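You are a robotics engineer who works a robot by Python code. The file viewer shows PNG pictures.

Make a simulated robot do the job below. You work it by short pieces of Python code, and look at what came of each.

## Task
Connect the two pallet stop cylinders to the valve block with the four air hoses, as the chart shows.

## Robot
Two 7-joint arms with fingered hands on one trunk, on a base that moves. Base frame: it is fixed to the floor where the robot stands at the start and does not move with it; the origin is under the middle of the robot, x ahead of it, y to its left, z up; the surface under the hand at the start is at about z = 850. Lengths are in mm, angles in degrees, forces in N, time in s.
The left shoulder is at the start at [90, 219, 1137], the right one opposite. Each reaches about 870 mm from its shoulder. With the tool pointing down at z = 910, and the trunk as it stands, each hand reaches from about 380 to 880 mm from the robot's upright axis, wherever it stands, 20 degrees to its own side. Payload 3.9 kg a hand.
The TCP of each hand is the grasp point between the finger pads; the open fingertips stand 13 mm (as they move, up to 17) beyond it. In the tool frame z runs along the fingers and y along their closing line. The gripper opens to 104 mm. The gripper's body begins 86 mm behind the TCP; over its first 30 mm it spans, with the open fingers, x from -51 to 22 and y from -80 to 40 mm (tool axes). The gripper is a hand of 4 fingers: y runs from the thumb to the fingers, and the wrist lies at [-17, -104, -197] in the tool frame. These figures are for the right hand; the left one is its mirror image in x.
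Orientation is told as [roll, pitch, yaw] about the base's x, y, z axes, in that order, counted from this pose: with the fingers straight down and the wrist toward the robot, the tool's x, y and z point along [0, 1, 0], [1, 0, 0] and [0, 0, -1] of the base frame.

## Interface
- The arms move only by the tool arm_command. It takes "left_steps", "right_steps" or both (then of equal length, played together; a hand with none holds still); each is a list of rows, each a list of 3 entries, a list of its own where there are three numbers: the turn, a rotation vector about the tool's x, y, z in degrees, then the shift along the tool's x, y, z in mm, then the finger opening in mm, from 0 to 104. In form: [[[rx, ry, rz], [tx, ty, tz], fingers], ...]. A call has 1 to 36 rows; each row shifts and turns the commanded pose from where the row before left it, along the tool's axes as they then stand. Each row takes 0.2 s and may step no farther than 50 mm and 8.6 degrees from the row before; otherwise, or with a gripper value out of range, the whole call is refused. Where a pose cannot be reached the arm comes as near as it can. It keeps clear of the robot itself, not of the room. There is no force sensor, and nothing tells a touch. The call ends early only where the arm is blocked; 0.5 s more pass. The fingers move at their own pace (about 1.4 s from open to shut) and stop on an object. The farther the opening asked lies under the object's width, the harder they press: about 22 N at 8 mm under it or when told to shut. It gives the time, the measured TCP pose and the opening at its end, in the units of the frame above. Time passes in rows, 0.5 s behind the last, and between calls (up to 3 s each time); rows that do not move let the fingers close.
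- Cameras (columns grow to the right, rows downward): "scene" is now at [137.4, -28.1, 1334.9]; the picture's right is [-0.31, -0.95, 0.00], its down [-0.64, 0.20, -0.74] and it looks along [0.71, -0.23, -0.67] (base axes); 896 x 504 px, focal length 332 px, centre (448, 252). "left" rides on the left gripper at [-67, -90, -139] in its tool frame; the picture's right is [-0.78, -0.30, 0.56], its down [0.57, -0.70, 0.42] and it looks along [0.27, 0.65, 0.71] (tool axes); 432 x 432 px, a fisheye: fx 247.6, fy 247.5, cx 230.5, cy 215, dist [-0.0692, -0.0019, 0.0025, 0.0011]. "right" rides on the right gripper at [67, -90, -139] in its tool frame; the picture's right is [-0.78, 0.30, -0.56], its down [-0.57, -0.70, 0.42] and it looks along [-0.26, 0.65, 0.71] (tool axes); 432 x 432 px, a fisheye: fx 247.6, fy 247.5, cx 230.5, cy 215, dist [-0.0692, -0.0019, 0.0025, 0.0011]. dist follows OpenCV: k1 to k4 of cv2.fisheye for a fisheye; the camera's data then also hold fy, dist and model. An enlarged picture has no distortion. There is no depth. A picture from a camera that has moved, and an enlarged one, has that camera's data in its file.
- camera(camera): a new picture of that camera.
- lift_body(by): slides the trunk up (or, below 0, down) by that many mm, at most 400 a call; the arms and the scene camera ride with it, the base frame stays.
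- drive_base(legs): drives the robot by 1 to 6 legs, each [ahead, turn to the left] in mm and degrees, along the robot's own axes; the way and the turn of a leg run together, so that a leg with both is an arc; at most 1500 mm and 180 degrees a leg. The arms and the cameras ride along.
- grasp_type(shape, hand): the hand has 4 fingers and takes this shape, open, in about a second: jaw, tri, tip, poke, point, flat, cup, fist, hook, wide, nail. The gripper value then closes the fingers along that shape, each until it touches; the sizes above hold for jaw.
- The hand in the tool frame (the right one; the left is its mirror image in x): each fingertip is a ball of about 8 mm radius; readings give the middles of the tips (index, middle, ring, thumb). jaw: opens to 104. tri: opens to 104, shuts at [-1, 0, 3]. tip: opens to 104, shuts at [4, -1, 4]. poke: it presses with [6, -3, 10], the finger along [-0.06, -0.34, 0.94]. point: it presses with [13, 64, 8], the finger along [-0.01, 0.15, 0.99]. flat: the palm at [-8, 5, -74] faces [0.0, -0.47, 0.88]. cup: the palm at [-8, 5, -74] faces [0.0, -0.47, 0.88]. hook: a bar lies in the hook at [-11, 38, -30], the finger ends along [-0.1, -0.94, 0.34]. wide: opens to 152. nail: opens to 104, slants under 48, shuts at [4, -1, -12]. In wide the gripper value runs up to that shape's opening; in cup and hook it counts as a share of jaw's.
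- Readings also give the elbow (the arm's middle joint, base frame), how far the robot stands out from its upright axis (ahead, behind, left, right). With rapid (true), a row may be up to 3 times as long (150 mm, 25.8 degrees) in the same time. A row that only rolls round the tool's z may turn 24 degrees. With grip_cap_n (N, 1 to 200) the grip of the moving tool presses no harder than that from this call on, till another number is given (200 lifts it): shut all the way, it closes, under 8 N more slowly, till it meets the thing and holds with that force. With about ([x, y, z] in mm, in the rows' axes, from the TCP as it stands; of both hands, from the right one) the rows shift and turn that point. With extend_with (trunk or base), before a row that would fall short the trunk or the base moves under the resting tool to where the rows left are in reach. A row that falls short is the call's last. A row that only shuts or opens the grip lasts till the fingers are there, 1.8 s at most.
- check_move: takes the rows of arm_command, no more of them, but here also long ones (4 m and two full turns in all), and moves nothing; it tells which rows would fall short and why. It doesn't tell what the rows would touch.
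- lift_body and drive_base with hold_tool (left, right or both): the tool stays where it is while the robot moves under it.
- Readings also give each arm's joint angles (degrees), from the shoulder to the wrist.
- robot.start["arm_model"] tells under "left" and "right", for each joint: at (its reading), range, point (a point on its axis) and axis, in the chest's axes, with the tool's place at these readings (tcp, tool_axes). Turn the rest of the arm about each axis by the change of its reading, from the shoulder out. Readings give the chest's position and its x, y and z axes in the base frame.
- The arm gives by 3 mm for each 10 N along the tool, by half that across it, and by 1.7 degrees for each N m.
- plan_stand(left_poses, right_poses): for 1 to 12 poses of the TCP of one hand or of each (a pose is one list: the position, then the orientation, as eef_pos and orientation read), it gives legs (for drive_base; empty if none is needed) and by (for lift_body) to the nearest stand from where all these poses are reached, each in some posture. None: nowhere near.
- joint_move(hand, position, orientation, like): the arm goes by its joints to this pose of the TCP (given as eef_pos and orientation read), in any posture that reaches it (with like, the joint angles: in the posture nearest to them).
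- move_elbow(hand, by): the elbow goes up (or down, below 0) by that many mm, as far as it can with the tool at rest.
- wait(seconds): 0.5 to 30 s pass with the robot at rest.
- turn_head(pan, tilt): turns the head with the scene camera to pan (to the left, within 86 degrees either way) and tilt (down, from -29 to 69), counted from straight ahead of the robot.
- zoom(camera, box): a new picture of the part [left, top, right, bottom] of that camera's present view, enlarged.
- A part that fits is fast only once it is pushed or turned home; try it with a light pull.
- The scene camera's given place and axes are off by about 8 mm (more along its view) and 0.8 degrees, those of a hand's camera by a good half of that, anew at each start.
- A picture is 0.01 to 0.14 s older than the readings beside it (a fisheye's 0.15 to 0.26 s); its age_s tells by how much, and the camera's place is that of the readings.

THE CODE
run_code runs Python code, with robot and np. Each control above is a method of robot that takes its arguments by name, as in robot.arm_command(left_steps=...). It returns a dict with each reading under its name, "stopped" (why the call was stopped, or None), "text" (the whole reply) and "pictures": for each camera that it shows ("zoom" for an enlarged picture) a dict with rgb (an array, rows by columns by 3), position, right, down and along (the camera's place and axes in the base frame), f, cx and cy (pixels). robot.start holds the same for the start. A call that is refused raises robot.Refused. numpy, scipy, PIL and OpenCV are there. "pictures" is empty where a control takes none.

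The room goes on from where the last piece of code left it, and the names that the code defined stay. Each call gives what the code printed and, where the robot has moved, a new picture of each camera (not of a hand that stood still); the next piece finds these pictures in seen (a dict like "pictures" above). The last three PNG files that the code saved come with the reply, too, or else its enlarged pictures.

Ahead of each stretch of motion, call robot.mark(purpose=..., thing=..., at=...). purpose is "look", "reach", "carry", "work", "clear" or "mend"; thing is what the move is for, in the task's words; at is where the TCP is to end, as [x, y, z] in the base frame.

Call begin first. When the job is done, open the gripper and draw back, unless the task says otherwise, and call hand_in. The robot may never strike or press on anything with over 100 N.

Request:
begin()

```text
The code runs in /workdir/runs/start0.
time_s: 0.0
left_eef_pos: [605.4, 109.9, 1185.6]
left_orientation: [0.0, 0.0, 0.0]
left_gripper_width: 103.7
left_shape: jaw
left_fingertips: [[-11.6, 59.4, 3.3], [11.2, 60.2, 4.5], [35.1, 60.2, 0.3], [0.2, -60.1, 0.8]]
left_joint angles: [75.0, 37.4, -25.6, 100.5, 50.0, -115.2, 50.3]
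left_elbow: [360.7, 314.9, 1122.8]
right_eef_pos: [500.4, -342.8, 1207.5]
right_orientation: [-0.1, 0.1, -0.1]
right_gripper_width: 103.8
right_shape: jaw
right_fingertips: [[11.6, 59.7, 2.6], [-11.0, 60.2, 4.0], [-34.6, 59.3, -0.7], [-1.0, -59.2, 1.3]]
right_joint angles: [48.7, 70.1, 7.0, 115.5, 75.4, -115.1, 36.0]
right_elbow: [236.1, -469.1, 1111.4]
trunk travel left (down, up): [-575.0, 365.0]
robot x, y, heading: [2.5, 0.8, -0.1]
stands out: [682.0, 235.0, 392.0, 550.0]
chest position: [0.1, -1.0, 1122.7]
chest axes: [[1.0, 0.0, -0.0002], [0.0, 1.0, 0.0001], [0.0002, -0.0001, 1.0]]
head pan, tilt: [-17.8, 41.9]
at 0 s; pictures: scene, right, left
```

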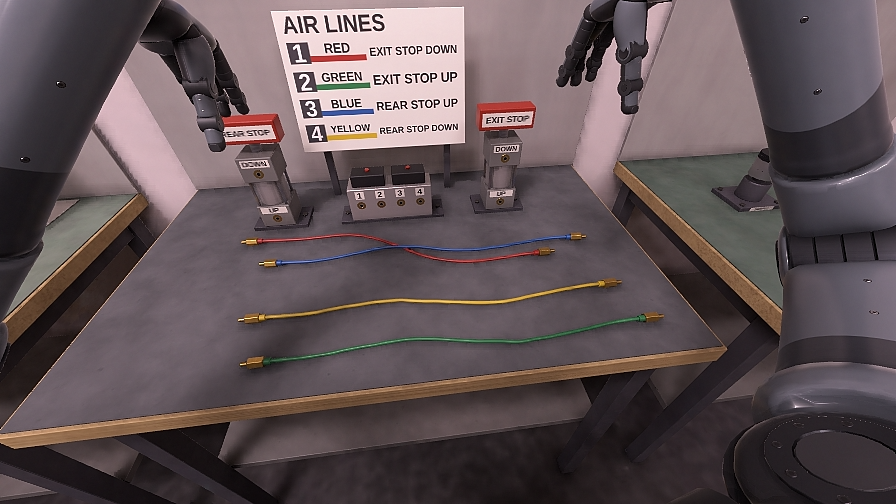

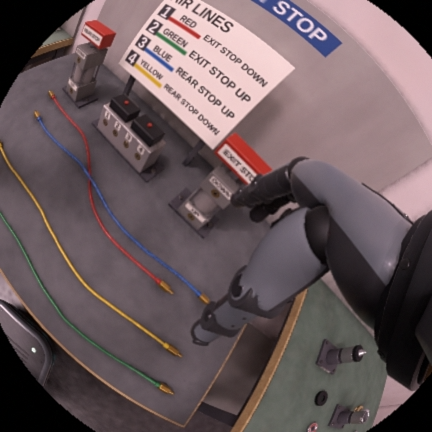

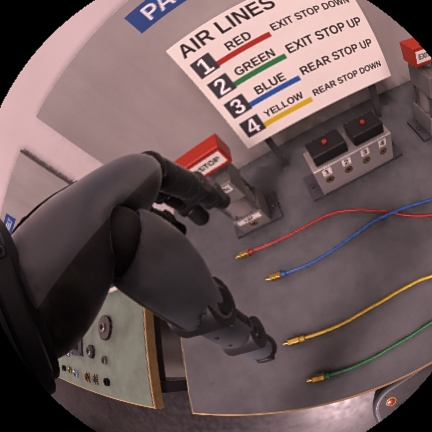

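```python
import numpy as np, cv2, json
from PIL import Image
print(robot.start.keys())
for k,p in robot.start['pictures'].items():
    print(k,{a:b for a,b in p.items() if a!='rgb'})
print(robot.start['arm_model'])
z1=robot.zoom(camera='scene',box=[200,90,400,240])
z2=robot.zoom(camera='scene',box=[330,150,450,230])
z3=robot.zoom(camera='scene',box=[420,90,590,230])
for z in (z1,z2,z3):
    p=z['pictures']['zoom']; print(p['rgb'].shape,{a:b for a,b in p.items() if a!='rgb'})
```

```text
dict_keys(['stopped', 'text', 'time_s', 'left_eef_pos', 'left_orientation', 'left_gripper_width', 'left_shape', 'left_fingertips', 'left_joint angles', 'left_elbow', 'right_eef_pos', 'right_orientation', 'right_gripper_width', 'right_shape', 'right_fingertips', 'right_joint angles', 'right_elbow', 'trunk travel left (down, up)', 'robot x, y, heading', 'stands out', 'chest position', 'chest axes', 'head pan, tilt', 'pictures', 'arm_model'])
scene {'position': array([ 137.4,  -28.1, 1334.9]), 'right': array([-0.3061, -0.952 ,  0.    ]), 'down': array([-0.6354,  0.2043, -0.7447]), 'along': array([ 0.709 , -0.2279, -0.6674]), 'f': 332.5, 'cx': 448.0, 'cy': 252.0, 'age_s': 0.036}
right {'position': array([ 411.1, -274.7, 1346.8]), 'right': array([ 0.2968, -0.776 ,  0.5565]), 'down': array([-0.701 , -0.5728, -0.4248]), 'along': array([ 0.6485, -0.264 , -0.714 ]), 'f': 247.6, 'cx': 230.5, 'cy': 215.0, 'fy': 247.5, 'dist': array([-0.0692, -0.0019,  0.0025,  0.0011]), 'model': 'fisheye', 'age_s': 0.182}
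left {'position': array([ 513.4,   42.2, 1324.2]), 'right': array([-0.2963, -0.7753, -0.5579]), 'down': array([-0.6998,  0.5737, -0.4256]), 'along': array([ 0.65  ,  0.2643, -0.7125]), 'f': 247.6, 'cx': 230.5, 'cy': 215.0, 'fy': 247.5, 'dist': array([-0.0692, -0.0019,  0.0025,  0.0011]), 'model': 'fisheye', 'age_s': 0.196}
{'left': {'at': [74.99, 37.37, -25.63, 100.52, 50.0, -115.17, 50.31], 'range': [[-66.0, 170.0], [-23.0, 147.0], [-147.0, 147.0], [2.0, 144.0], [-164.0, 164.0], [-115.0, 115.0], [-172.0, 172.0]], 'point': [[69.8, 153.6, 0.1], [89.6, 218.6, 14.6], [168.3, 253.5, 3.3], [363.0, 315.8, -2.9], [414.1, 248.2, 72.0], [499.5, 126.1, 259.8], [532.6, 126.1, 215.9]], 'axis': [[0.0001, -0.9554, -0.2954], [0.2588, -0.2854, 0.9228], [-0.9066, -0.4014, 0.1301], [0.1885, -0.6612, -0.7261], [-0.2056, 0.6964, -0.6875], [-0.6145, -0.6386, -0.4632], [-0.6019, 0.0001, 0.7986]], 'slides': [False, False, False, False, False, False, False], 'tcp': [604.0, 109.3, 63.3], 'tool_axes': [[0.0, 1.0, -0.0001], [1.0, 0.0, 0.0001], [0.0001, -0.0001, -1.0]]}, 'right': {'at': [48.69, 70.11, 6.97, 115.51, 75.45, -115.07, 35.95], 'range': [[-66.0, 170.0], [-23.0, 147.0], [-147.0, 147.0], [2.0, 144.0], [-164.0, 164.0], [-115.0, 115.0], [-172.0, 172.0]], 'point': [[69.8, -153.4, 0.1], [85.2, -220.9, 6.8], [124.5, -297.2, -5.7], [233.5, -470.3, -11.3], [289.2, -433.7, 80.1], [394.7, -360.3, 282.5], [427.8, -360.3, 238.6]], 'axis': [[-0.0001, -0.9553, 0.2956], [-0.66, -0.222, -0.7177], [0.4529, -0.8798, -0.1443], [-0.675, -0.4441, 0.5892], [0.3307, 0.5318, 0.7797], [0.4688, -0.8096, 0.3534], [0.6019, -0.0001, -0.7986]], 'slides': [False, False, False, False, False, False, False], 'tcp': [499.2, -343.5, 86.0], 'tool_axes': [[0.0001, 1.0, 0.0], [1.0, -0.0001, 0.0001], [0.0001, 0.0, -1.0]]}}
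(504, 896, 3) {'position': array([ 137.4,  -28.1, 1334.9]), 'right': array([-0.3061, -0.952 ,  0.    ]), 'down': array([-0.6354,  0.2043, -0.7447]), 'along': array([ 0.709 , -0.2279, -0.6674]), 'f': 1117.0, 'cx': 945.3, 'cy': 544.3, 'age_s': 0.036}
(504, 896, 3) {'position': array([ 137.4,  -28.1, 1334.9]), 'right': array([-0.3061, -0.952 ,  0.    ]), 'down': array([-0.6354,  0.2043, -0.7447]), 'along': array([ 0.709 , -0.2279, -0.6674]), 'f': 2094.4, 'cx': 813.4, 'cy': 642.6, 'age_s': 0.036}
(504, 896, 3) {'position': array([ 137.4,  -28.1, 1334.9]), 'right': array([-0.3061, -0.952 ,  0.    ]), 'down': array([-0.6354,  0.2043, -0.7447]), 'along': array([ 0.709 , -0.2279, -0.6674]), 'f': 1196.8, 'cx': 242.8, 'cy': 583.2, 'age_s': 0.036}
at 0 s; pictures: 002_zoom.png, 003_zoom.png, 004_zoom.png
```

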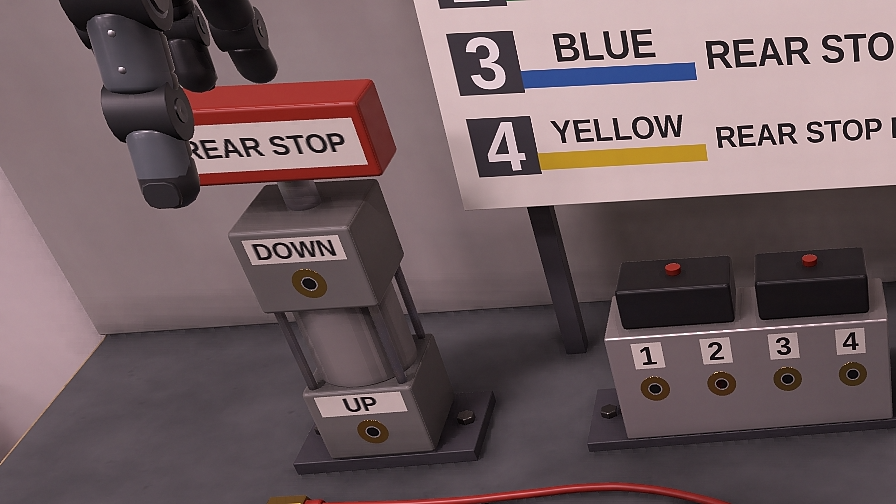

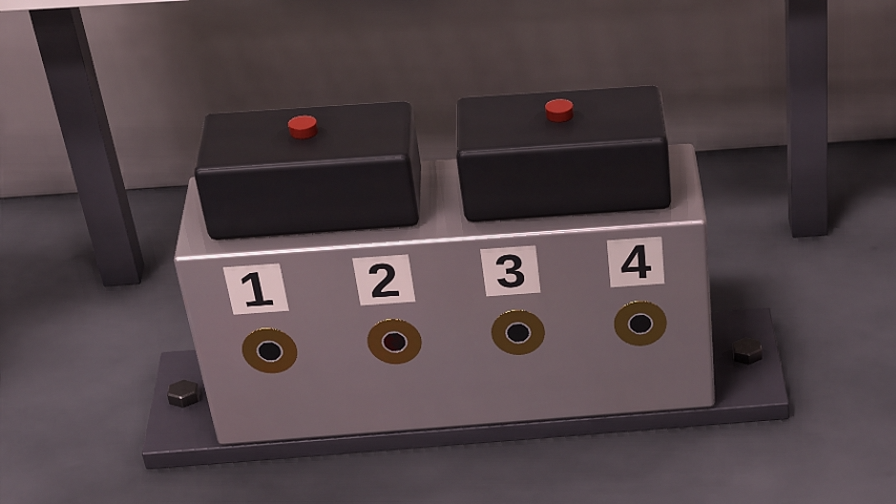

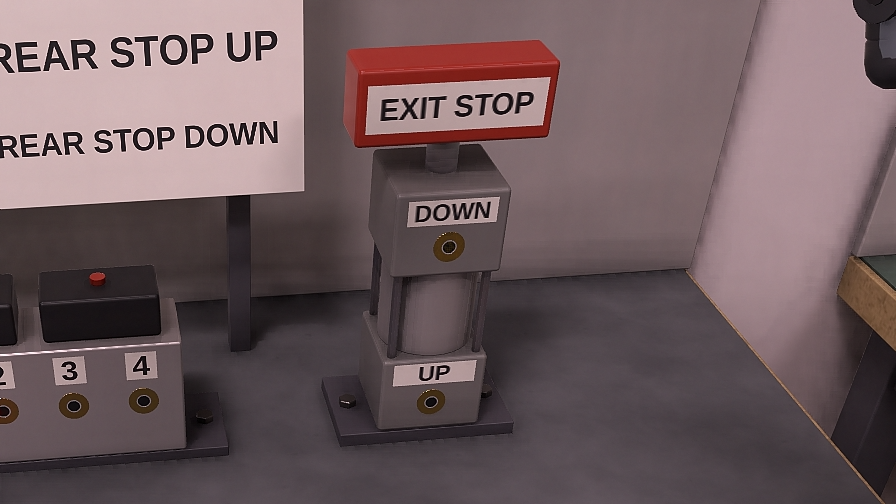

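```python
Z={}
Z['rear']=z1['pictures']['zoom'];Z['valve']=z2['pictures']['zoom'];Z['exit']=z3['pictures']['zoom']
def zm(name,box,cam='scene'):
    Z[name]=robot.zoom(camera=cam,box=box)['pictures']['zoom']; return Z[name]
zm('L1',[210,215,330,283]);zm('L2',[200,300,340,379]);zm('R1',[505,215,645,294])
```

```text
at 0 s; pictures: 005_zoom.png, 006_zoom.png, 007_zoom.png
```

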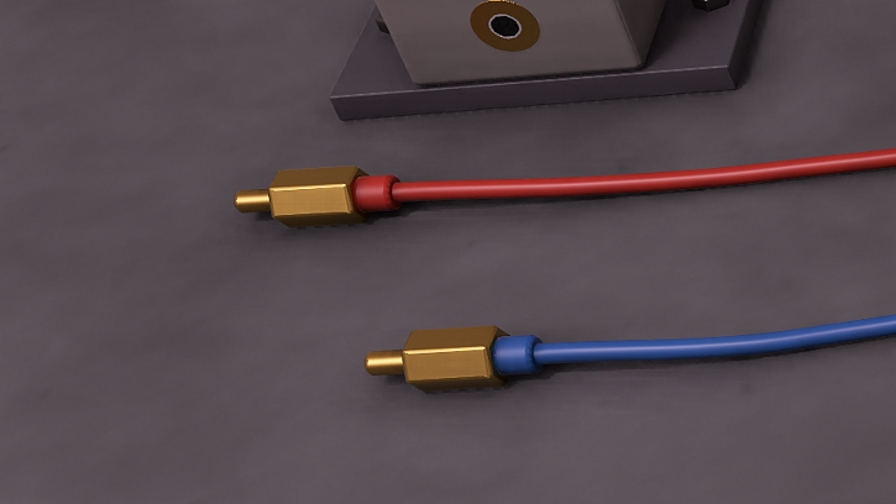

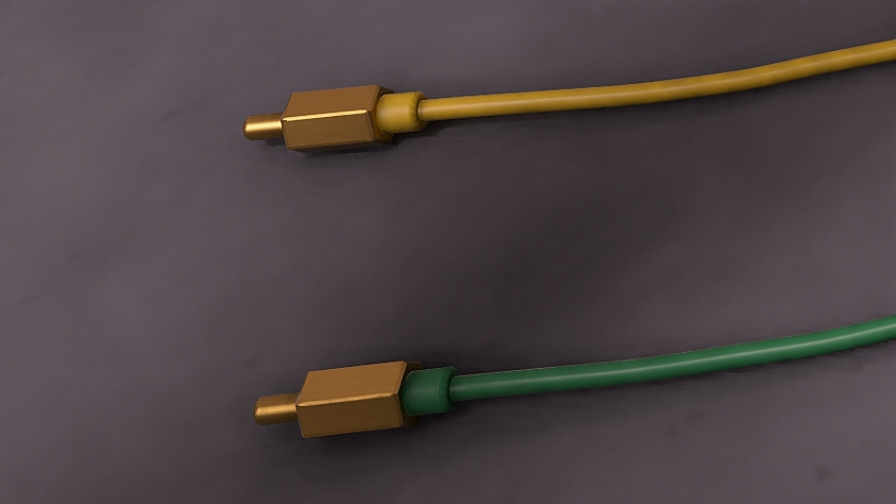

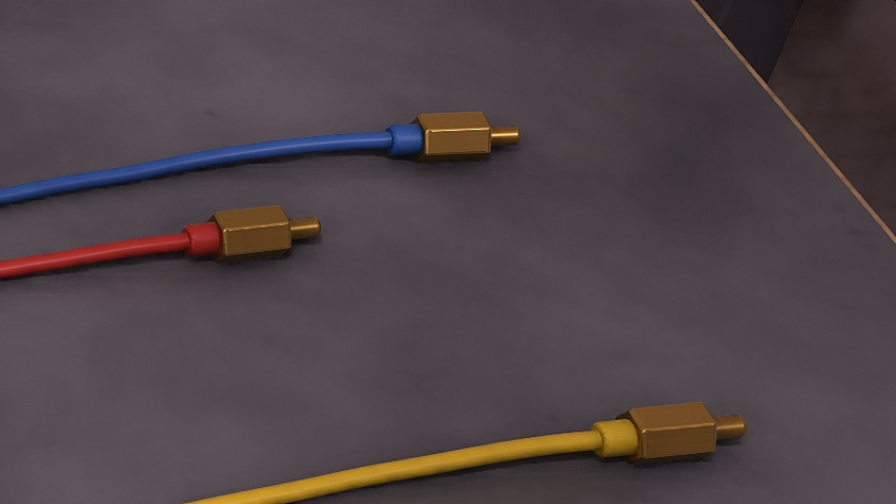

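```python
zm('R2',[560,260,690,333]);zm('cross',[330,210,470,289]);zm('chart',[240,0,520,158])
```

```text
at 0 s; pictures: 008_zoom.png, 009_zoom.png, 010_zoom.png
```

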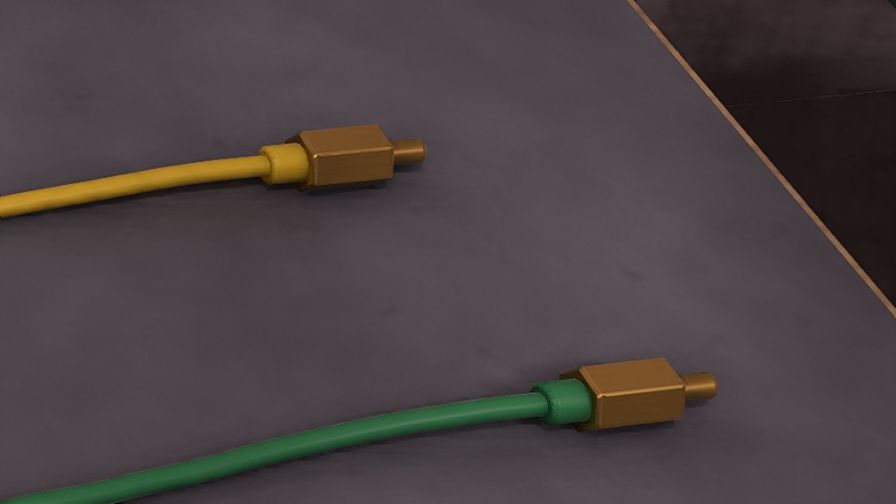

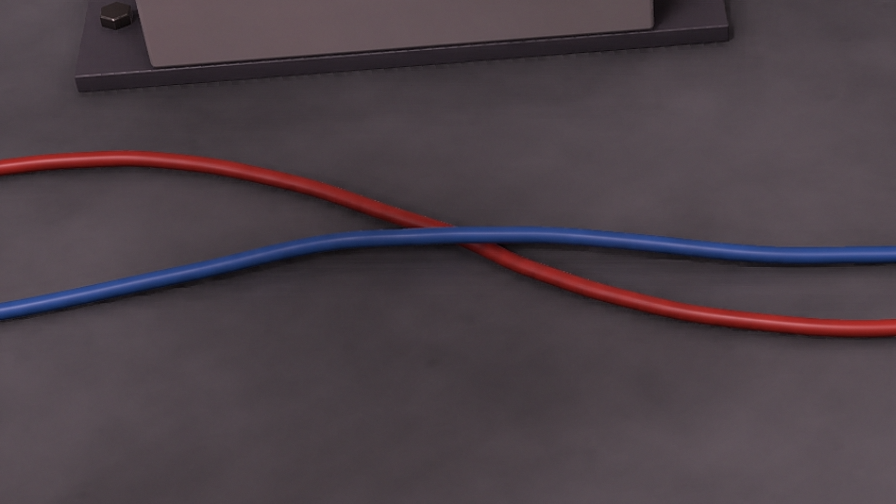

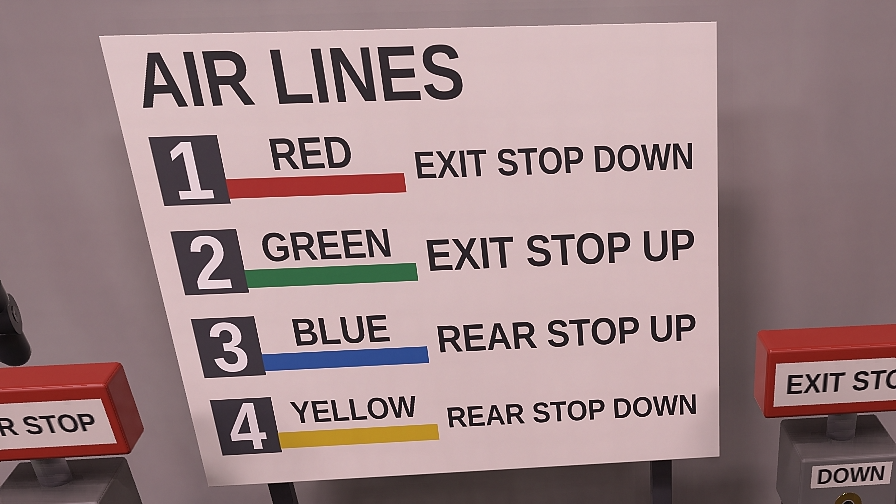

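```python
zm('lv',[295,100,405,210],'left');zm('rv',[75,75,185,185],'right');zm('re',[155,140,265,250],'right')
for k in ('lv','rv','re'): print(Z[k]['rgb'].shape,{a:b for a,b in Z[k].items() if a!='rgb'})
```

```text
(432, 432, 3) {'position': array([ 513.4,   42.2, 1324.2]), 'right': array([-0.2963, -0.7753, -0.5579]), 'down': array([-0.6998,  0.5737, -0.4256]), 'along': array([ 0.65  ,  0.2643, -0.7125]), 'f': 561.8, 'cx': -150.8, 'cy': 413.7, 'age_s': 0.196}
(432, 432, 3) {'position': array([ 411.1, -274.7, 1346.8]), 'right': array([ 0.2968, -0.776 ,  0.5565]), 'down': array([-0.701 , -0.5728, -0.4248]), 'along': array([ 0.6485, -0.264 , -0.714 ]), 'f': 585.6, 'cx': 541.6, 'cy': 496.0, 'age_s': 0.182}
(432, 432, 3) {'position': array([ 411.1, -274.7, 1346.8]), 'right': array([ 0.2968, -0.776 ,  0.5565]), 'down': array([-0.701 , -0.5728, -0.4248]), 'along': array([ 0.6485, -0.264 , -0.714 ]), 'f': 905.8, 'cx': 299.3, 'cy': 297.2, 'age_s': 0.182}
at 0 s; pictures: 011_zoom.png, 012_zoom.png, 013_zoom.png
```

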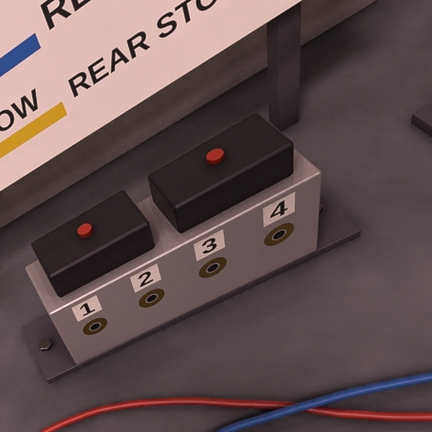

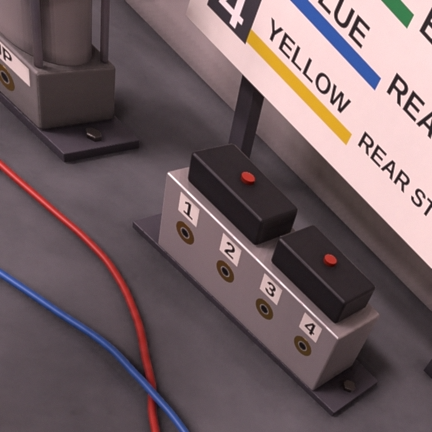

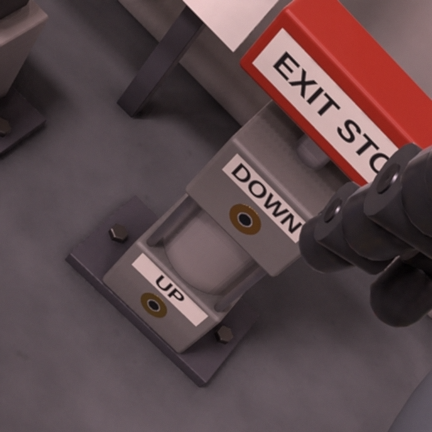

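```python
zm('lr',[190,140,300,250],'left');zm('ll1',[215,215,315,315],'left');zm('ll2',[265,310,365,410],'left')
```

```text
at 0 s; pictures: 014_zoom.png, 015_zoom.png, 016_zoom.png
```

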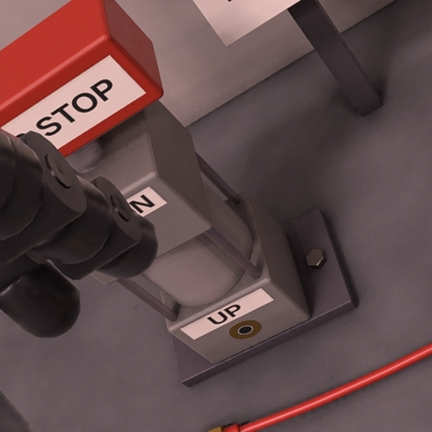

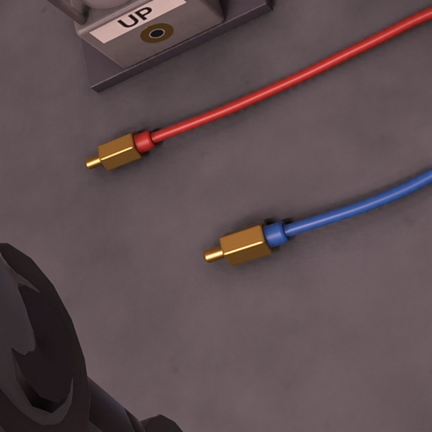

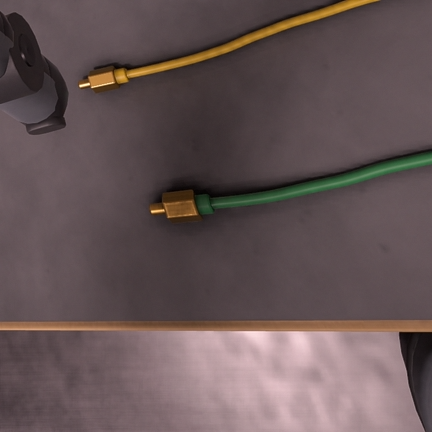

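```python
zm('rr1',[140,255,230,345],'right');zm('rr2',[130,325,220,415],'right');zm('rrear',[25,15,135,125],'right')
```

```text
at 0 s; pictures: 017_zoom.png, 018_zoom.png, 019_zoom.png
```

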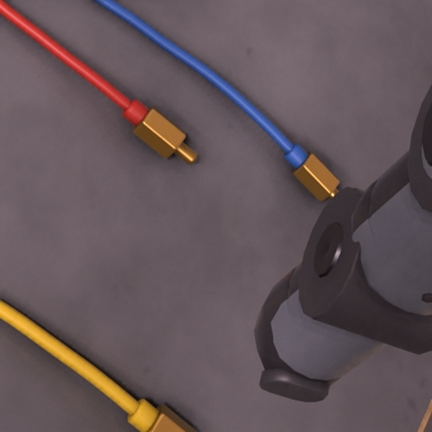

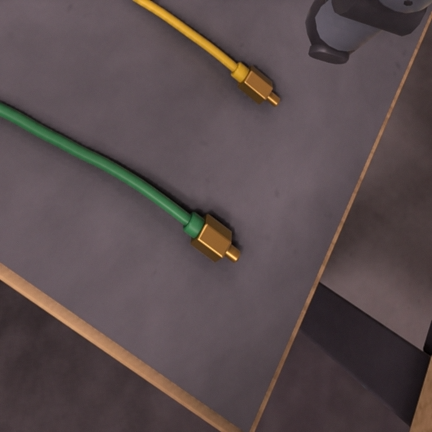

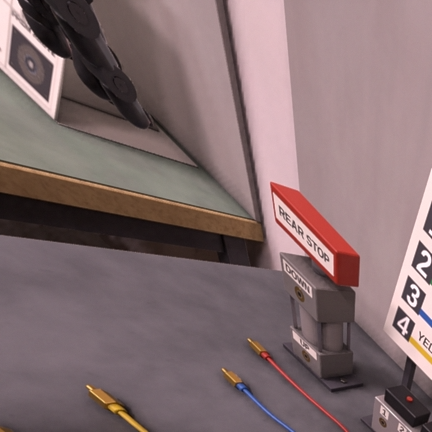

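```python
from scipy.spatial.transform import Rotation as Rot
from scipy.optimize import least_squares
np.set_printoptions(precision=1,suppress=True,linewidth=160)
def camR(p): 
    M=np.array([p['right'],p['down'],p['along']]).T
    u,s,vt=np.linalg.svd(M); return u@vt
def ray_c(p,uv):
    if p.get('model')=='fisheye':
        K=np.array([[p['f'],0,p['cx']],[0,p['fy'],p['cy']],[0,0,1.]])
        xy=cv2.fisheye.undistortPoints(np.array([[uv]],float),K,np.array(p['dist'],float))[0,0]
    else: xy=np.array([(uv[0]-p['cx'])/p['f'],(uv[1]-p['cy'])/p['f']])
    d=np.array([xy[0],xy[1],1.]); return d/np.linalg.norm(d)
def ray(p,uv): return np.array(p['position'],float),camR(p)@ray_c(p,uv)
def onz(p,uv,z):
    o,d=ray(p,uv); return o+d*(z-o[2])/d[2]
def tri(obs):
    A=np.zeros((3,3));b=np.zeros(3);rs=[]
    for p,uv in obs:
        o,d=ray(p,uv);M=np.eye(3)-np.outer(d,d);A+=M;b+=M@o;rs.append((o,M))
    X=np.linalg.solve(A,b); return X,np.array([np.linalg.norm(M@(X-o)) for o,M in rs])
def darkc(p,uv,r):
    g=p['rgb'].astype(float).sum(2);u,v=int(uv[0]),int(uv[1])
    w=g[v-r:v+r+1,u-r:u+r+1]
    yy,xx=np.mgrid[-r:r+1,-r:r+1]
    m=(xx**2+yy**2<=r*r)
    lo=w[m].min();hi=np.percentile(w[m],75)
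    ww=np.clip(((lo+hi)/2-w)/((hi-lo)*0.2)+0.5,0,1)*m
    return np.array([u+(ww*xx).sum()/ww.sum()+.5,v+(ww*yy).sum()/ww.sum()+.5])
OB={'v1':[('valve',(269,350),13),('lv',(95,327),5),('rv',(185,233),5)],
'v2':[('valve',(394,341),13),('lv',(152,298),5),('rv',(225,270),5)],
'v3':[('valve',(517,332),13),('lv',(212,267),6),('rv',(265,308),5)],
'v4':[('valve',(640,323),13),('lv',(279,234),6),('rv',(303,345),5)],
'eD':[('exit',(449,246),8),('re',(245,219),7)],
'eU':[('exit',(430,401),8),('re',(154,305),6)],
'rD':[('rear',(310,283),8),('rrear',(299,294),0)],
'rU':[('rear',(373,431),8),('lr',(246,329),6),('rrear',(307,355),0)],
'b1':[('valve',(302,124),0),('lv',(84.5,229),0),('rv',(248,177),0)],
'b2':[('valve',(559,107),0),('lv',(215,155),0),('rv',(330,259),0)],
'redL':[('L1',(236,201),0),('ll1',(87,164),0),('rrear',(249,339),0)],
'blueL':[('L1',(366,363),0),('ll1',(205,256),0),('rrear',(223,370),0)],
'yelL':[('L2',(246,128),0),('ll2',(79,85),0),('rrear',(87,387),0)],
'grnL':[('L2',(257,410),0),('ll2',(151,209),0)],
'redR':[('R1',(320,226),0),('rr1',(196,160),0)],
'yelR':[('R2',(425,150),0),('rr2',(279,102),0)],
'grnR':[('R2',(716,385),0),('rr2',(239,257),0)],
}
OBS={}
for k,l in OB.items():
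    OBS[k]=[(n,darkc(Z[n],uv,r) if r else np.array(uv,float)) for n,uv,r in l]
    X,res=tri([(Z[n],uv) for n,uv in OBS[k]]);print(k,X,res,[u for n,u in OBS[k]])
```

```text
v1 [812.5 -35.3 901.8] [0.9 1.1 2. ] [array([269.7, 351.5]), array([ 95.2, 327. ]), array([185.2, 233. ])]
v2 [802.6 -80.3 903.6] [1.4 1.3 2.2] [array([394.6, 342. ]), array([151.9, 298.4]), array([225.5, 271. ])]
v3 [ 792.9 -125.1  904.7] [1.8 1.4 1.9] [array([518.1, 333. ]), array([213. , 267.7]), array([264.6, 309.1])]
v4 [ 782.8 -169.4  906.3] [1.9 1.5 1.7] [array([640.6, 323.7]), array([279.3, 234.8]), array([302.4, 346.1])]
eD [ 748.3 -357.   999.4] [0.1 0.1] [array([449.1, 247.2]), array([244.8, 219.7])]
eU [ 748.7 -357.4  887.3] [0.7 0.7] [array([431.1, 402.3]), array([153.6, 305.4])]
rD [852.6 157.1 994.1] [1.6 1.6] [array([309.5, 283.9]), array([299., 294.])]
rU [855.2 158.9 879.8] [3.2 3.5 4.2] [array([373.2, 431.8]), array([245.7, 329.9]), array([307., 355.])]
b1 [837.9 -63.3 977.1] [1.8 1.6 0.9] [array([302., 124.]), array([ 84.5, 229. ]), array([248., 177.])]
b2 [ 816.9 -152.6  980.3] [2.4 2.1 0.7] [array([559., 107.]), array([215., 155.]), array([330., 259.])]
redL [821.3 241.6 855.8] [3.6 4.2 2.9] [array([236., 201.]), array([ 87., 164.]), array([249., 339.])]
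blueL [729.5 195.4 857.2] [2.6 4.3 2.5] [array([366., 363.]), array([205., 256.]), array([223., 370.])]
yelL [583.3 214.  861.7] [2.7 6.  4.2] [array([246., 128.]), array([79., 85.]), array([ 87., 387.])]
grnL [484.9 196.4 869.7] [3.2 3.2] [array([257., 410.]), array([151., 209.])]
redR [ 574.  -406.5  863.8] [1.8 1.8] [array([320., 226.]), array([196., 160.])]
yelR [ 455.  -479.4  863.7] [2.8 2.8] [array([425., 150.]), array([279., 102.])]
grnR [ 364.8 -494.3  863.5] [3.1 3.1] [array([716., 385.]), array([239., 257.])]
at 0 s; pictures: none, as the robot has not moved
```

```python
CAMOF={'valve':'scene','exit':'scene','rear':'scene','L1':'scene','L2':'scene','R1':'scene','R2':'scene','cross':'scene','chart':'scene',
'lv':'left','lr':'left','ll1':'left','ll2':'left','rv':'right','re':'right','rr1':'right','rr2':'right','rrear':'right'}
cams=['scene','left','right']
def corr(p,c):
    q=dict(p);R=camR(p);q['position']=np.array(p['position'])+R@c[:3];R2=R@Rot.from_rotvec(np.radians(c[3:6])).as_matrix()
    q['right'],q['down'],q['along']=R2.T;return q
def proj(p,X):
    c=camR(p).T@(np.array(X,float)-p['position'])
    if p.get('model')=='fisheye':
        r=np.hypot(c[0],c[1]);th=np.arctan2(r,c[2]);k=p['dist']
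        td=th*(1+k[0]*th**2+k[1]*th**4+k[2]*th**6+k[3]*th**8)
        return np.array([p['cx']+p['f']*td*c[0]/r,p['cy']+p['fy']*td*c[1]/r])
    return np.array([p['cx']+p['f']*c[0]/c[2],p['cy']+p['f']*c[1]/c[2]])
keys=list(OBS)
X0=np.array([tri([(Z[n],uv) for n,uv in OBS[k]])[0] for k in keys])
def resf(x):
    C={c:x[6*i:6*i+6] for i,c in enumerate(cams)};P=dict(zip(keys,x[18:].reshape(-1,3)));r=[]
    r+=list(C['scene']/[4,4,7,.5,.5,.5])
    for c in ('left','right'): r+=list(C[c]/[2.5,2.5,4,.3,.3,.3])
    for k in keys:
        for n,uv in OBS[k]:
            r+=list((proj(corr(Z[n],C[CAMOF[n]]),P[k])-uv)/(0.6 if k[0] in 'v' or k in('eD','eU','rU') else 1.5))
    zt=[P[k][2] for k in keys if k[-1] in 'LR'];r+=list((zt-np.mean(zt))/0.7)
    zv=[P['v%d'%i][2] for i in (1,2,3,4)];r+=list((zv-np.mean(zv))/0.1)
    r+=list((P['eD']-P['eU'])[:2]/.1)+list((P['rD']-P['rU'])[:2]/.1)+[(P['eD']-P['rD'])[2]/.1,(P['eU']-P['rU'])[2]/.1,(P['b1']-P['b2'])[2]/.1]
    return np.array(r)
s=least_squares(resf,np.r_[np.zeros(18),X0.ravel()])
CAL={c:s.x[6*i:6*i+6] for i,c in enumerate(cams)};P=dict(zip(keys,s.x[18:].reshape(-1,3)))
print(np.sqrt(np.mean(s.fun**2)));
for c in cams: print(c,np.array2string(CAL[c],precision=2))
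d=P['v1']-P['v4'];PSI=np.degrees(np.arctan2(-d[0],d[1]));print('psi',PSI)
d=P['rU']-P['eU'];print(np.degrees(np.arctan2(-d[0],d[1])))
RT=Rot.from_euler('z',PSI,degrees=True).as_matrix()
for k in keys: print(k,P[k],RT.T@P[k])
S0=corr(robot.start['pictures']['scene'],CAL['scene'])
zt=np.mean([P[k][2] for k in keys if k[-1] in 'LR'])
for nm,uv in dict(FL=(0,435),FR=(725,347),BL=(199,189),BR=(573,165)).items(): print(nm,onz(S0,uv,zt-10),RT.T@onz(S0,uv,zt-10))
```

```text
0.4257255488814037
scene [ 2.85 -0.21 -3.48  0.09 -0.39  0.35]
left [ 1.69 -0.44  7.97  0.08 -0.04  0.04]
right [-0.24 -1.24 -7.98 -0.1   0.02 -0.23]
psi -10.830580171663778
-10.933843201202587
v1 [807.9 -32.9 908.1] [799.7 119.5 908.1]
v2 [799.6 -77.4 908.1] [799.9  74.2 908.1]
v3 [ 791.  -121.8  908.1] [799.8  29.  908.1]
v4 [ 782.4 -166.2  908.1] [799.7 -16.2 908.1]
eD [ 746.3 -355.3 1002.2] [ 799.8 -208.7 1002.2]
eU [ 746.3 -355.2  890.1] [ 799.8 -208.7  890.1]
rD [ 845.2  156.8 1002.2] [ 800.7  312.9 1002.2]
rU [845.2 156.8 890.1] [800.7 312.9 890.1]
b1 [832.4 -60.6 982.7] [829.   96.9 982.7]
b2 [ 815.3 -149.4  982.7] [828.8   6.4 982.7]
redL [813.8 238.5 866.1] [754.5 387.2 866.1]
blueL [725.4 194.2 866.1] [676.  327.1 866.1]
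yelL [582.9 214.3 866.4] [532.3 320.  866.4]
grnL [490.3 199.6 866.1] [444.  288.2 866.1]
redR [ 571.2 -404.7  866.1] [ 637.1 -290.1  866.1]
yelR [ 451.5 -477.8  866. ] [ 533.2 -384.4  866. ]
grnR [ 361.3 -492.5  866.1] [ 447.4 -415.9  866.1]
FL [484.6 502.  856.1] [381.7 584.2 856.1]
FR [ 284.7 -548.4  856.1] [ 382.7 -485.2  856.1]
BL [1119.3  389.6  856.1] [1026.1  592.9  856.1]
BR [ 908.  -673.8  856.1] [1018.5 -491.2  856.1]
at 0 s; pictures: none, as the robot has not moved
```

```python
def ZC(n): return corr(Z[n],CAL[CAMOF[n]])
def T(X): return RT.T@np.array(X,float)
def B(X): return RT@np.array(X,float)
zc=zt
p=ZC('R2')
print('green R: tip',T(onz(p,(717,385),zc)),'nose top/bot',T(onz(p,(700,372),zc)),T(onz(p,(702,399),zc)))
print('top face corners',[T(onz(p,uv,zc+10)) for uv in [(582,365),(666,358),(683,387),(598,396)]])
print('side corners',[T(onz(p,uv,zc)) for uv in [(598,428),(683,419)]])
print('collar end',T(onz(p,(543,404),zc)),T(onz(p,(560,380),zc)),T(onz(p,(563,425),zc)),'hose',T(onz(p,(500,397),zc)),T(onz(p,(502,421),zc)))
p=ZC('L2')
print('green L: tip',T(onz(p,(255,410),zc)))
print('top face corners',[T(onz(p,uv,zc+10)) for uv in [(310,372),(406,362),(398,394),(298,404)]])
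print('side corners',[T(onz(p,uv,zc)) for uv in [(304,438),(403,428)]])
def onu(p,uv,u):
    o,d=ray(p,uv);o=T(o);d=T(d);return o+d*(u-o[0])/d[0]
p=ZC('valve')
print('ring',onu(p,(367,341),800),onu(p,(421,342),800),'hole',onu(p,(383,342),800),onu(p,(406,342),800))
print('block',[onu(p,uv,800) for uv in [(176,259),(705,223),(220,442),(714,404)]])
print('plate',[T(onz(p,uv,zc-11)) for uv in [(145,468),(789,417)]])
p=ZC('exit')
print('cyl',[onu(p,uv,800) for uv in [(392,197),(512,190),(390,275),(503,270),(378,428),(478,423),(375,360)]])
print('plate',[T(onz(p,uv,zc-11)) for uv in [(339,446),(513,433)]])
print('head',T(tri([(ZC('exit'),(357,76)),(ZC('re'),(288,2))])[0]),T(tri([(ZC('exit'),(356,146)),(ZC('re'),(241,60))])[0]))
print('chart',T(tri([(ZC('rear'),(465,209)),(ZC('lr'),(226,45))])[0]))
```

```text
green R: tip [ 447.3 -416.1  866.1] nose top/bot [ 451.6 -414.3  866.1] [ 443.7 -409.8  866.1]
top face corners [array([ 450.7, -377.9,  876.1]), array([ 450.1, -399.8,  876.1]), array([ 441.2, -398.7,  876.1]), array([ 441.3, -376.5,  876.1])]
side corners [array([ 438.7, -379.1,  866.1]), array([ 438.6, -401.5,  866.1])]
collar end [ 447.3 -369.6  866.1] [ 453.8 -377.9  866.1] [ 440.7 -371.1  866.1] hose [ 450.7 -360.2  866.1] [ 443.7 -356.8  866.1]
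green L: tip [444.1 288.7 866.1]
top face corners [array([446.4, 272.7, 876.1]), array([446.3, 250.3, 876.1]), array([437.7, 249.7, 876.1]), array([437.9, 272.8, 876.1])]
side corners [array([434.9, 274.4, 866.1]), array([434.6, 251.4, 866.1])]
ring [800.   84.1 909.3] [800.   64.8 907.2] hole [800.   78.4 908.4] [800.   70.2 907.7]
block [array([800. , 144.7, 949. ]), array([800. , -42. , 948.5]), array([800. , 145. , 869.5]), array([800. , -42. , 869.3])]
plate [array([807.1, 176.7, 855.1]), array([807.4, -71.7, 855.1])]
cyl [array([ 800. , -170.7, 1036.4]), array([ 800. , -243.4, 1036.2]), array([ 800. , -173.2,  986.1]), array([ 800. , -245.1,  984.4]), array([ 800. , -173.3,  872.5]), array([ 800. , -243.4,  870.2]), array([ 800. , -167.7,  926.2])]
plate [array([ 806.9, -148.4,  855.1]), array([ 806.1, -272.1,  855.1])]
head [ 824.7 -149.8 1099.8] [ 818.1 -150.6 1061.4]
chart [ 899.4  239.  1000.4]
at 0 s; pictures: none, as the robot has not moved
```

```python
robot.mark(purpose='reach',thing='blue hose, left plug',at=[725,167,866])
r=robot.grasp_type(shape='tip',hand='left');print(r['text'])
zm('hl',[120,0,330,160]);
```

```text
time_s: 0.9
left_eef_pos: [605.3, 109.8, 1185.6]
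left_orientation: [0.0, 0.0, 0.0]
left_gripper_width: 98.2
left_shape: tip
left_fingertips: [[-12.4, 58.0, 3.1], [11.0, -3.3, -41.3], [30.1, -8.0, -48.0], [0.2, -60.1, 0.8]]
left_joint angles: [75.0, 37.4, -25.6, 100.5, 50.0, -115.2, 50.3]
left_elbow: [360.7, 314.9, 1122.8]
right_eef_pos: [500.3, -342.9, 1207.6]
right_orientation: [-0.1, 0.1, -0.1]
right_gripper_width: 103.8
right_shape: jaw
right_fingertips: [[11.6, 59.7, 2.6], [-11.0, 60.2, 4.0], [-34.6, 59.3, -0.7], [-1.0, -59.2, 1.3]]
right_joint angles: [48.7, 70.1, 7.0, 115.5, 75.4, -115.1, 36.0]
right_elbow: [236.1, -469.1, 1111.4]
trunk travel left (down, up): [-575.0, 365.0]
robot x, y, heading: [2.5, 0.8, -0.1]
stands out: [672.0, 235.0, 392.0, 550.0]
chest position: [0.1, -1.0, 1122.7]
chest axes: [[1.0, 0.0, -0.0001], [0.0, 1.0, 0.0001], [0.0001, -0.0001, 1.0]]
head pan, tilt: [-17.8, 41.9]
at 1 s; pictures: scene, left, 021_zoom.png
```

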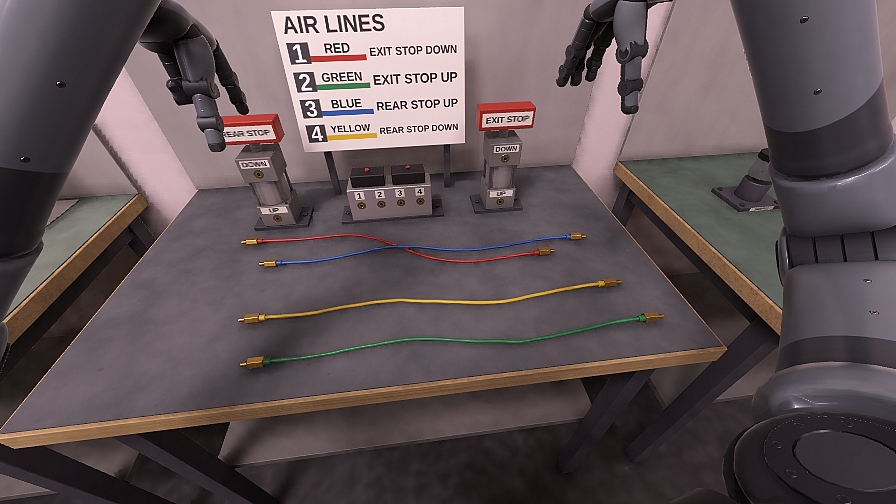

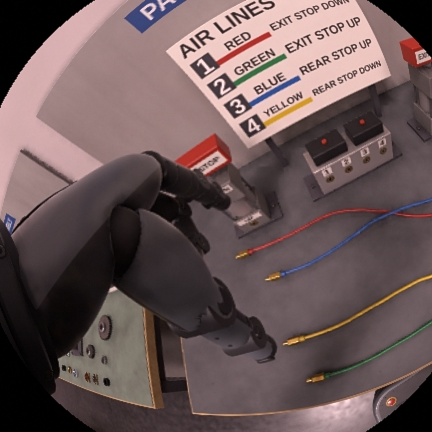

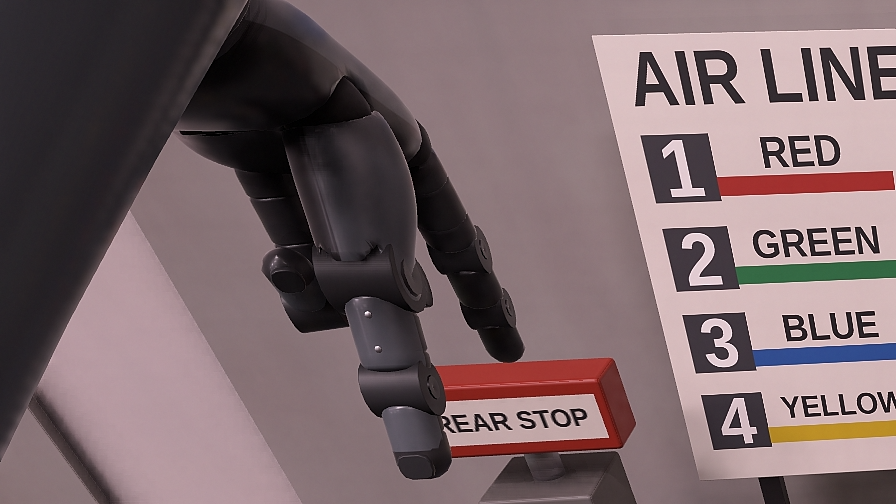

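```python
R0=np.array([[0,1,0],[1,0,0],[0,0,-1.]]).T
def o2R(o): return Rot.from_euler('xyz',o,degrees=True).as_matrix()@R0
def R2o(R): return Rot.from_matrix(R@R0.T).as_euler('xyz',degrees=True)
def pose(r,h): return np.array(r[h+'_eef_pos'],float),o2R(r[h+'_orientation'])
LAST=r
zm('hl2',[165,55,265,155]);zm('hlr',[0,0,90,90],'right');zm('hll',[140,150,260,270],'left')
pL,RL=pose(r,'left')
CAMOF.update(hl='scene',hl2='scene',hlr='right',hll='left')
for n in ('hl2','hlr','hll'):
    im=Z[n]['rgb'].copy();p=ZC(n)
    for t in r['left_fingertips']:
        uv=proj(p,pL+RL@np.array(t));rad=8*p['f']/(camR(p)[:,2]@(pL+RL@np.array(t)-p['position']))
        cv2.circle(im,(int(uv[0]),int(uv[1])),int(rad),(0,255,0),1)
    Image.fromarray(np.clip((im/255.)**0.6*255,0,255).astype(np.uint8)).save(n+'.png')
```

```text
at 1 s; pictures: hl2.png, hlr.png, hll.png
```

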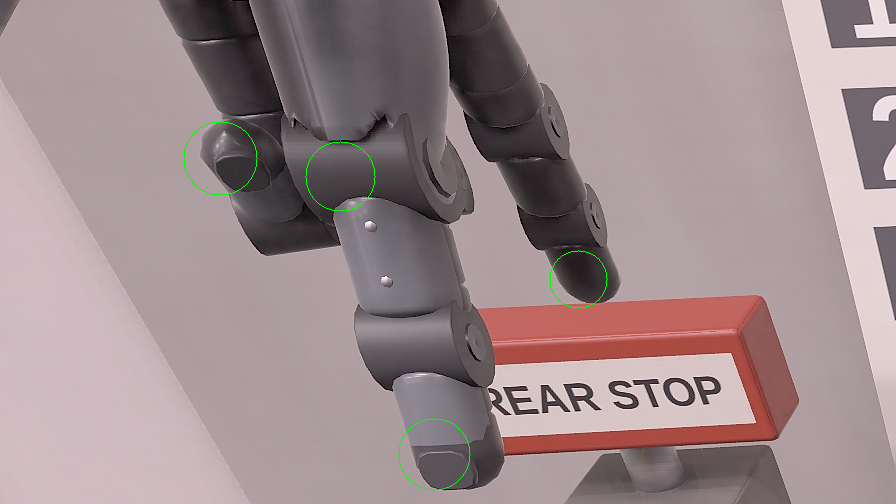

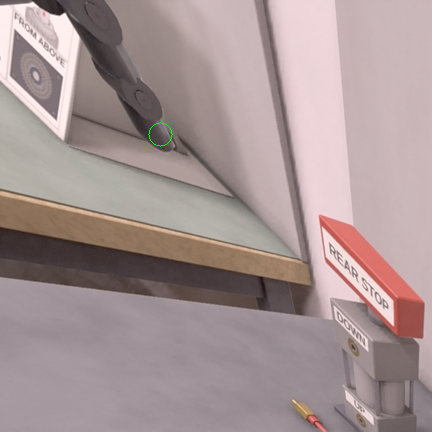

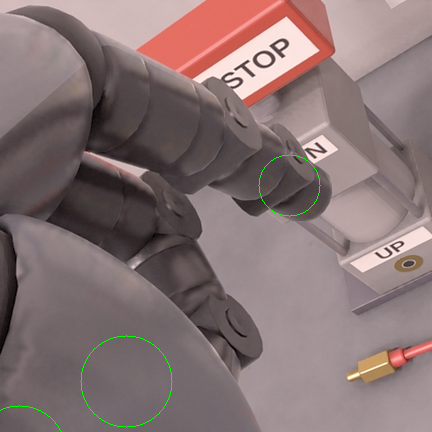

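```python
AM=robot.start['arm_model']
def fk(h,q,full=False):
    m=AM[h];R=np.eye(3);t=np.zeros(3);pts=[];ax=[]
    for i in range(7):
        a=np.array(m['axis'][i]);a=a/np.linalg.norm(a);c=np.array(m['point'][i])
        pts.append(R@c+t);ax.append(R@a)
        th=np.radians(q[i]-m['at'][i]);K=np.array([[0,-a[2],a[1]],[a[2],0,-a[0]],[-a[1],a[0],0]])
        Ri=np.eye(3)+np.sin(th)*K+(1-np.cos(th))*K@K
        t=t+R@(c-Ri@c);R=R@Ri
    p=R@np.array(m['tcp'])+t;Rt=R@np.array(m['tool_axes']).T
    return (p,Rt,np.array(pts),np.array(ax)) if full else (p,Rt)
def ik(h,p,R,q0,w=0.02):
    lo,hi=np.array(AM[h]['range']).T
    def f(q):
        a,b=fk(h,q);return np.r_[a-p,np.degrees(Rot.from_matrix(b@R.T).as_rotvec())*4,w*(q-q0),np.maximum(0,np.abs(q-(lo+hi)/2)-((hi-lo)/2-15))*0.03]
    s=least_squares(f,np.clip(q0,lo+1,hi-1),bounds=(lo,hi),max_nfev=60);return s.x,np.linalg.norm(s.fun[:6])
UP=np.array([0,0,1.])
def toolR(h,az,th):
    n=np.array([np.cos(np.radians(az)),np.sin(np.radians(az)),0]);s,c=np.sin(np.radians(th)),np.cos(np.radians(th))
    z=n*s-UP*c;ring=n*c+UP*s;x=ring if h=='left' else -ring
    return np.array([x,np.cross(z,x),z]).T
blueR=T(onz(ZC('R1'),(520,134),zt));print('blueR',blueR)
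TH=48
tasks={'left':[('redL',[754,360,866],90),('v1',[787,119,908],0),('blueL',[676,300,866],90),('rU',[787,313,890],0),('yelL',[532,293,866],90),('rD',[787,313,1002],0),('grnL',[444,261,866],90),('v2',[787,74,908],0)],
'right':[('blueR',[blueR[0],blueR[1]+27,866],-90),('v3',[787,29,908],0),('yelR',[533,-357,866],-90),('v4',[787,-16,908],0),('grnR',[447,-389,866],-90),('eU',[787,-209,890],0),('redR',[637,-263,866],-90),('eD',[787,-209,1002],0)]}
def survey(bx,by,bh,dz):
    Rb=Rot.from_euler('z',bh,degrees=True).as_matrix();c=np.array([bx,by,1122.7+dz])
    for h in tasks:
        q=np.array(AM[h]['at'])
        for nm,X,az in tasks[h]:
            q,e=ik(h,Rb.T@(B(X)-c),Rb.T@toolR(h,az+PSI,TH),q,w=0.005);pts=fk(h,q,True)[2]
            print(h,nm,round(e,1),q.round(0),'elbow',(Rb@pts[3]+c).round(0))
survey(0,0,0,0);print();survey(70,-10,-11,0)
```

```text
blueR [ 674.6 -376.7  866.1]
left redL 0.0 [ 70.  23. -73.  44.  19. -64.  30.] elbow [ 365.  245. 1048.]
left v1 0.0 [ 71.  25. -56.  57.  91. -38. -86.] elbow [ 369.  258. 1067.]
left blueL 0.0 [ 63.  32. -71.  76.  13. -84.  37.] elbow [ 347.  302. 1029.]
left rU 0.2 [  82.   27. -147.   19.   49.   55.   21.] elbow [ 372.  267. 1088.]
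left yelL 0.0 [ 113.   43. -135.  119.   45.  -75.   87.] elbow [ 344.  292. 1265.]
left rD 0.0 [  95.   37. -133.   32.   29.   54.   30.] elbow [ 370.  292. 1169.]
left grnL 0.0 [ 114.   45. -133.  135.   44.  -87.   96.] elbow [ 341.  298. 1268.]
left v2 0.0 [  95.   22. -123.   49.   30.   22.   27.] elbow [ 381.  215. 1154.]
right blueR 0.0 [ 25.  59. -35.  98.   4. -86.  30.] elbow [ 198. -451.  991.]
right v3 0.0 [ 52.  41. -45.  83.  54. -40. -50.] elbow [ 315. -357. 1015.]
right yelR 0.0 [  5.  84. -35. 130.  10. -91.  51.] elbow [ 108. -508. 1077.]
right v4 0.0 [ 51.  48. -46.  86.  61. -37. -53.] elbow [ 299. -389. 1028.]
right grnR 6.3 [-24. 123. -22. 144.  16. -77.  84.] elbow [ 114. -477. 1255.]
right eU 0.0 [ 53.  72. -68.  67. -31.  30.  48.] elbow [ 243. -462. 1094.]
right redR 0.0 [ 53.  70. -74. 111.  22. -95.  56.] elbow [ 249. -458. 1087.]
right eD 0.0 [  85.   82. -102.   74.  -12.   31.   48.] elbow [ 240. -460. 1196.]

left redL 0.0 [ 48.  53. -59.  88.  11. -82.  35.] elbow [ 425.  336. 1024.]
left v1 0.0 [ 50.  55. -50.  98.  69. -35. -57.] elbow [ 429.  341. 1042.]
left blueL 0.0 [ 38.  50. -53. 105.   3. -97.  36.] elbow [399. 343. 987.]
left rU 0.0 [  48.   72.  -48.   86.  117.  -37. -103.] elbow [ 391.  403. 1090.]
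left yelL 14.7 [   8.   42.  -20.  136.  164.  108. -172.] elbow [285. 364. 909.]
left rD 0.0 [ 64.  80. -57.  88. 124. -41. -97.] elbow [ 388.  408. 1158.]
left grnL 43.6 [-66. 147.  43. 144.  44. -89.  90.] elbow [ 385.  337. 1255.]
left v2 100.3 [-66. 147.  56. 109. 106.   3. -55.] elbow [ 385.  333. 1260.]
right blueR 0.0 [ 34.  57. -49. 107.   5. -90.  34.] elbow [ 213. -483.  999.]
right v3 0.0 [ 59.  37. -59.  90.  49. -37. -38.] elbow [ 338. -396. 1029.]
right yelR 0.0 [ 24.  81. -56. 137.   6. -96.  52.] elbow [ 125. -529. 1073.]
right v4 0.0 [ 62.  46. -65.  94.  55. -31. -37.] elbow [ 322. -432. 1059.]
right grnR 0.0 [-25.  25. -13. 142. -33. -83.  -1.] elbow [ -28. -330.  874.]
right eU 0.0 [ 31.  24.  -3.  92.  58. -69. -91.] elbow [ 255. -377.  914.]
right redR 0.0 [ 16.   7. -21. 103. -41. -90.  -0.] elbow [ 198. -282.  852.]
right eD 0.0 [ 41.  22.   4.  95.  54. -83. -85.] elbow [ 299. -368.  946.]
at 1 s; pictures: none, as the robot has not moved
```

```python
def survey(bx,by,bh,dz):
    Rb=Rot.from_euler('z',bh,degrees=True).as_matrix();c=np.array([bx,by,1122.7+dz])
    for h in tasks:
        for nm,X,az in tasks[h]:
            q=np.array([45,55,-45,95,10,-85,30.]) if az else np.array([55,45,-45,75,70,-45,-60.])
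            q,e=ik(h,Rb.T@(B(X)-c),Rb.T@toolR(h,az+PSI,TH),q,w=0.005);pts=fk(h,q,True)[2]
            print(h,nm,round(e,1),q.round(0),'elbow',T(Rb@pts[3]+c).round(0))
survey(0,0,-11,0);print();survey(25,-3,-11,0)
def tp(h,X,az): return list(B(X))+list(R2o(toolR(h,az+PSI,TH)))
print(robot.plan_stand(left_poses=[tp('left',X,az) for n,X,az in tasks['left']],right_poses=[tp('right',X,az) for n,X,az in tasks['right']])['text'])
```

```text
left redL 0.0 [ 55.  39. -55.  64.   9. -73.  27.] elbow [ 323.  346. 1016.]
left v1 0.0 [ 56.  41. -43.  76.  77. -41. -76.] elbow [ 325.  353. 1030.]
left blueL 0.0 [ 47.  44. -55.  88.   5. -89.  33.] elbow [293. 374. 995.]
left rU 0.0 [  50.   47.  -25.   60.   95.  -56. -109.] elbow [ 301.  389. 1029.]
left yelL 0.0 [  32.   58.  -55.  121.    2. -104.   41.] elbow [223. 439. 994.]
left rD 0.0 [ 57.  52. -25.  64.  95. -62. -99.] elbow [ 307.  401. 1073.]
left grnL 0.0 [   8.   35.  -42.  130.  -29. -110.   19.] elbow [133. 369. 879.]
left v2 0.0 [ 58.  37. -47.  75.  72. -39. -69.] elbow [ 336.  333. 1031.]
right blueR 0.0 [ 44.  49. -52.  89.   6. -84.  31.] elbow [ 275. -399. 1001.]
right v3 0.0 [ 66.  27. -57.  68.  64. -35. -56.] elbow [ 360. -272. 1045.]
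right yelR 0.0 [ 25.  65. -47. 122.   4. -95.  39.] elbow [ 183. -469. 1011.]
right v4 0.0 [ 63.  32. -54.  72.  67. -36. -61.] elbow [ 350. -302. 1041.]
right grnR 0.0 [  6.  82. -39. 138.   3. -91.  47.] elbow [ 108. -506. 1065.]
right eU 0.0 [ 52.  47. -39.  72.  90. -44. -92.] elbow [ 306. -383. 1033.]
right redR 0.0 [ 45.  42. -56.  96.   3. -97.  35.] elbow [ 286. -372.  984.]
right eD 0.0 [ 59.  49. -33.  75.  87. -54. -84.] elbow [ 316. -387. 1067.]

left redL 0.0 [ 51.  43. -54.  73.   8. -77.  28.] elbow [ 332.  369. 1010.]
left v1 0.0 [ 52.  45. -44.  85.  73. -40. -70.] elbow [ 335.  375. 1025.]
left blueL 0.0 [ 44.  46. -54.  94.   4. -92.  34.] elbow [305. 389. 991.]
left rU 0.0 [  43.   51.  -24.   71.   95.  -54. -104.] elbow [ 300.  414. 1020.]
left yelL 0.0 [  31.   60.  -57.  126.    2. -106.   44.] elbow [ 238.  450. 1000.]
left rD 0.0 [ 51.  57. -23.  74.  95. -61. -95.] elbow [ 309.  425. 1064.]
left grnL 0.0 [   3.   33.  -42.  133.  -34. -110.   17.] elbow [133. 364. 871.]
left v2 0.0 [ 54.  40. -47.  84.  67. -40. -63.] elbow [ 348.  353. 1022.]
right blueR 0.0 [ 40.  52. -51.  96.   6. -87.  32.] elbow [ 284. -413. 1000.]
right v3 0.0 [ 62.  29. -55.  77.  57. -37. -50.] elbow [ 374. -290. 1030.]
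right yelR 0.0 [ 22.  69. -47. 127.   4. -96.  41.] elbow [ 192. -477. 1021.]
right v4 0.0 [ 58.  34. -51.  80.  60. -39. -56.] elbow [ 362. -317. 1022.]
right grnR 0.0 [  2.  87. -39. 142.   2. -91.  52.] elbow [ 121. -509. 1092.]
right eU 0.0 [ 50.  53. -42.  81.  90. -40. -87.] elbow [ 312. -407. 1037.]
right redR 0.0 [ 42.  45. -55. 102.   2. -99.  36.] elbow [ 298. -383.  981.]
right eD 0.0 [ 54.  53. -33.  84.  87. -53. -79.] elbow [ 322. -406. 1062.]
legs: [[150.0, 0.0]]
by: 100.0
at 1 s; pictures: scene
```

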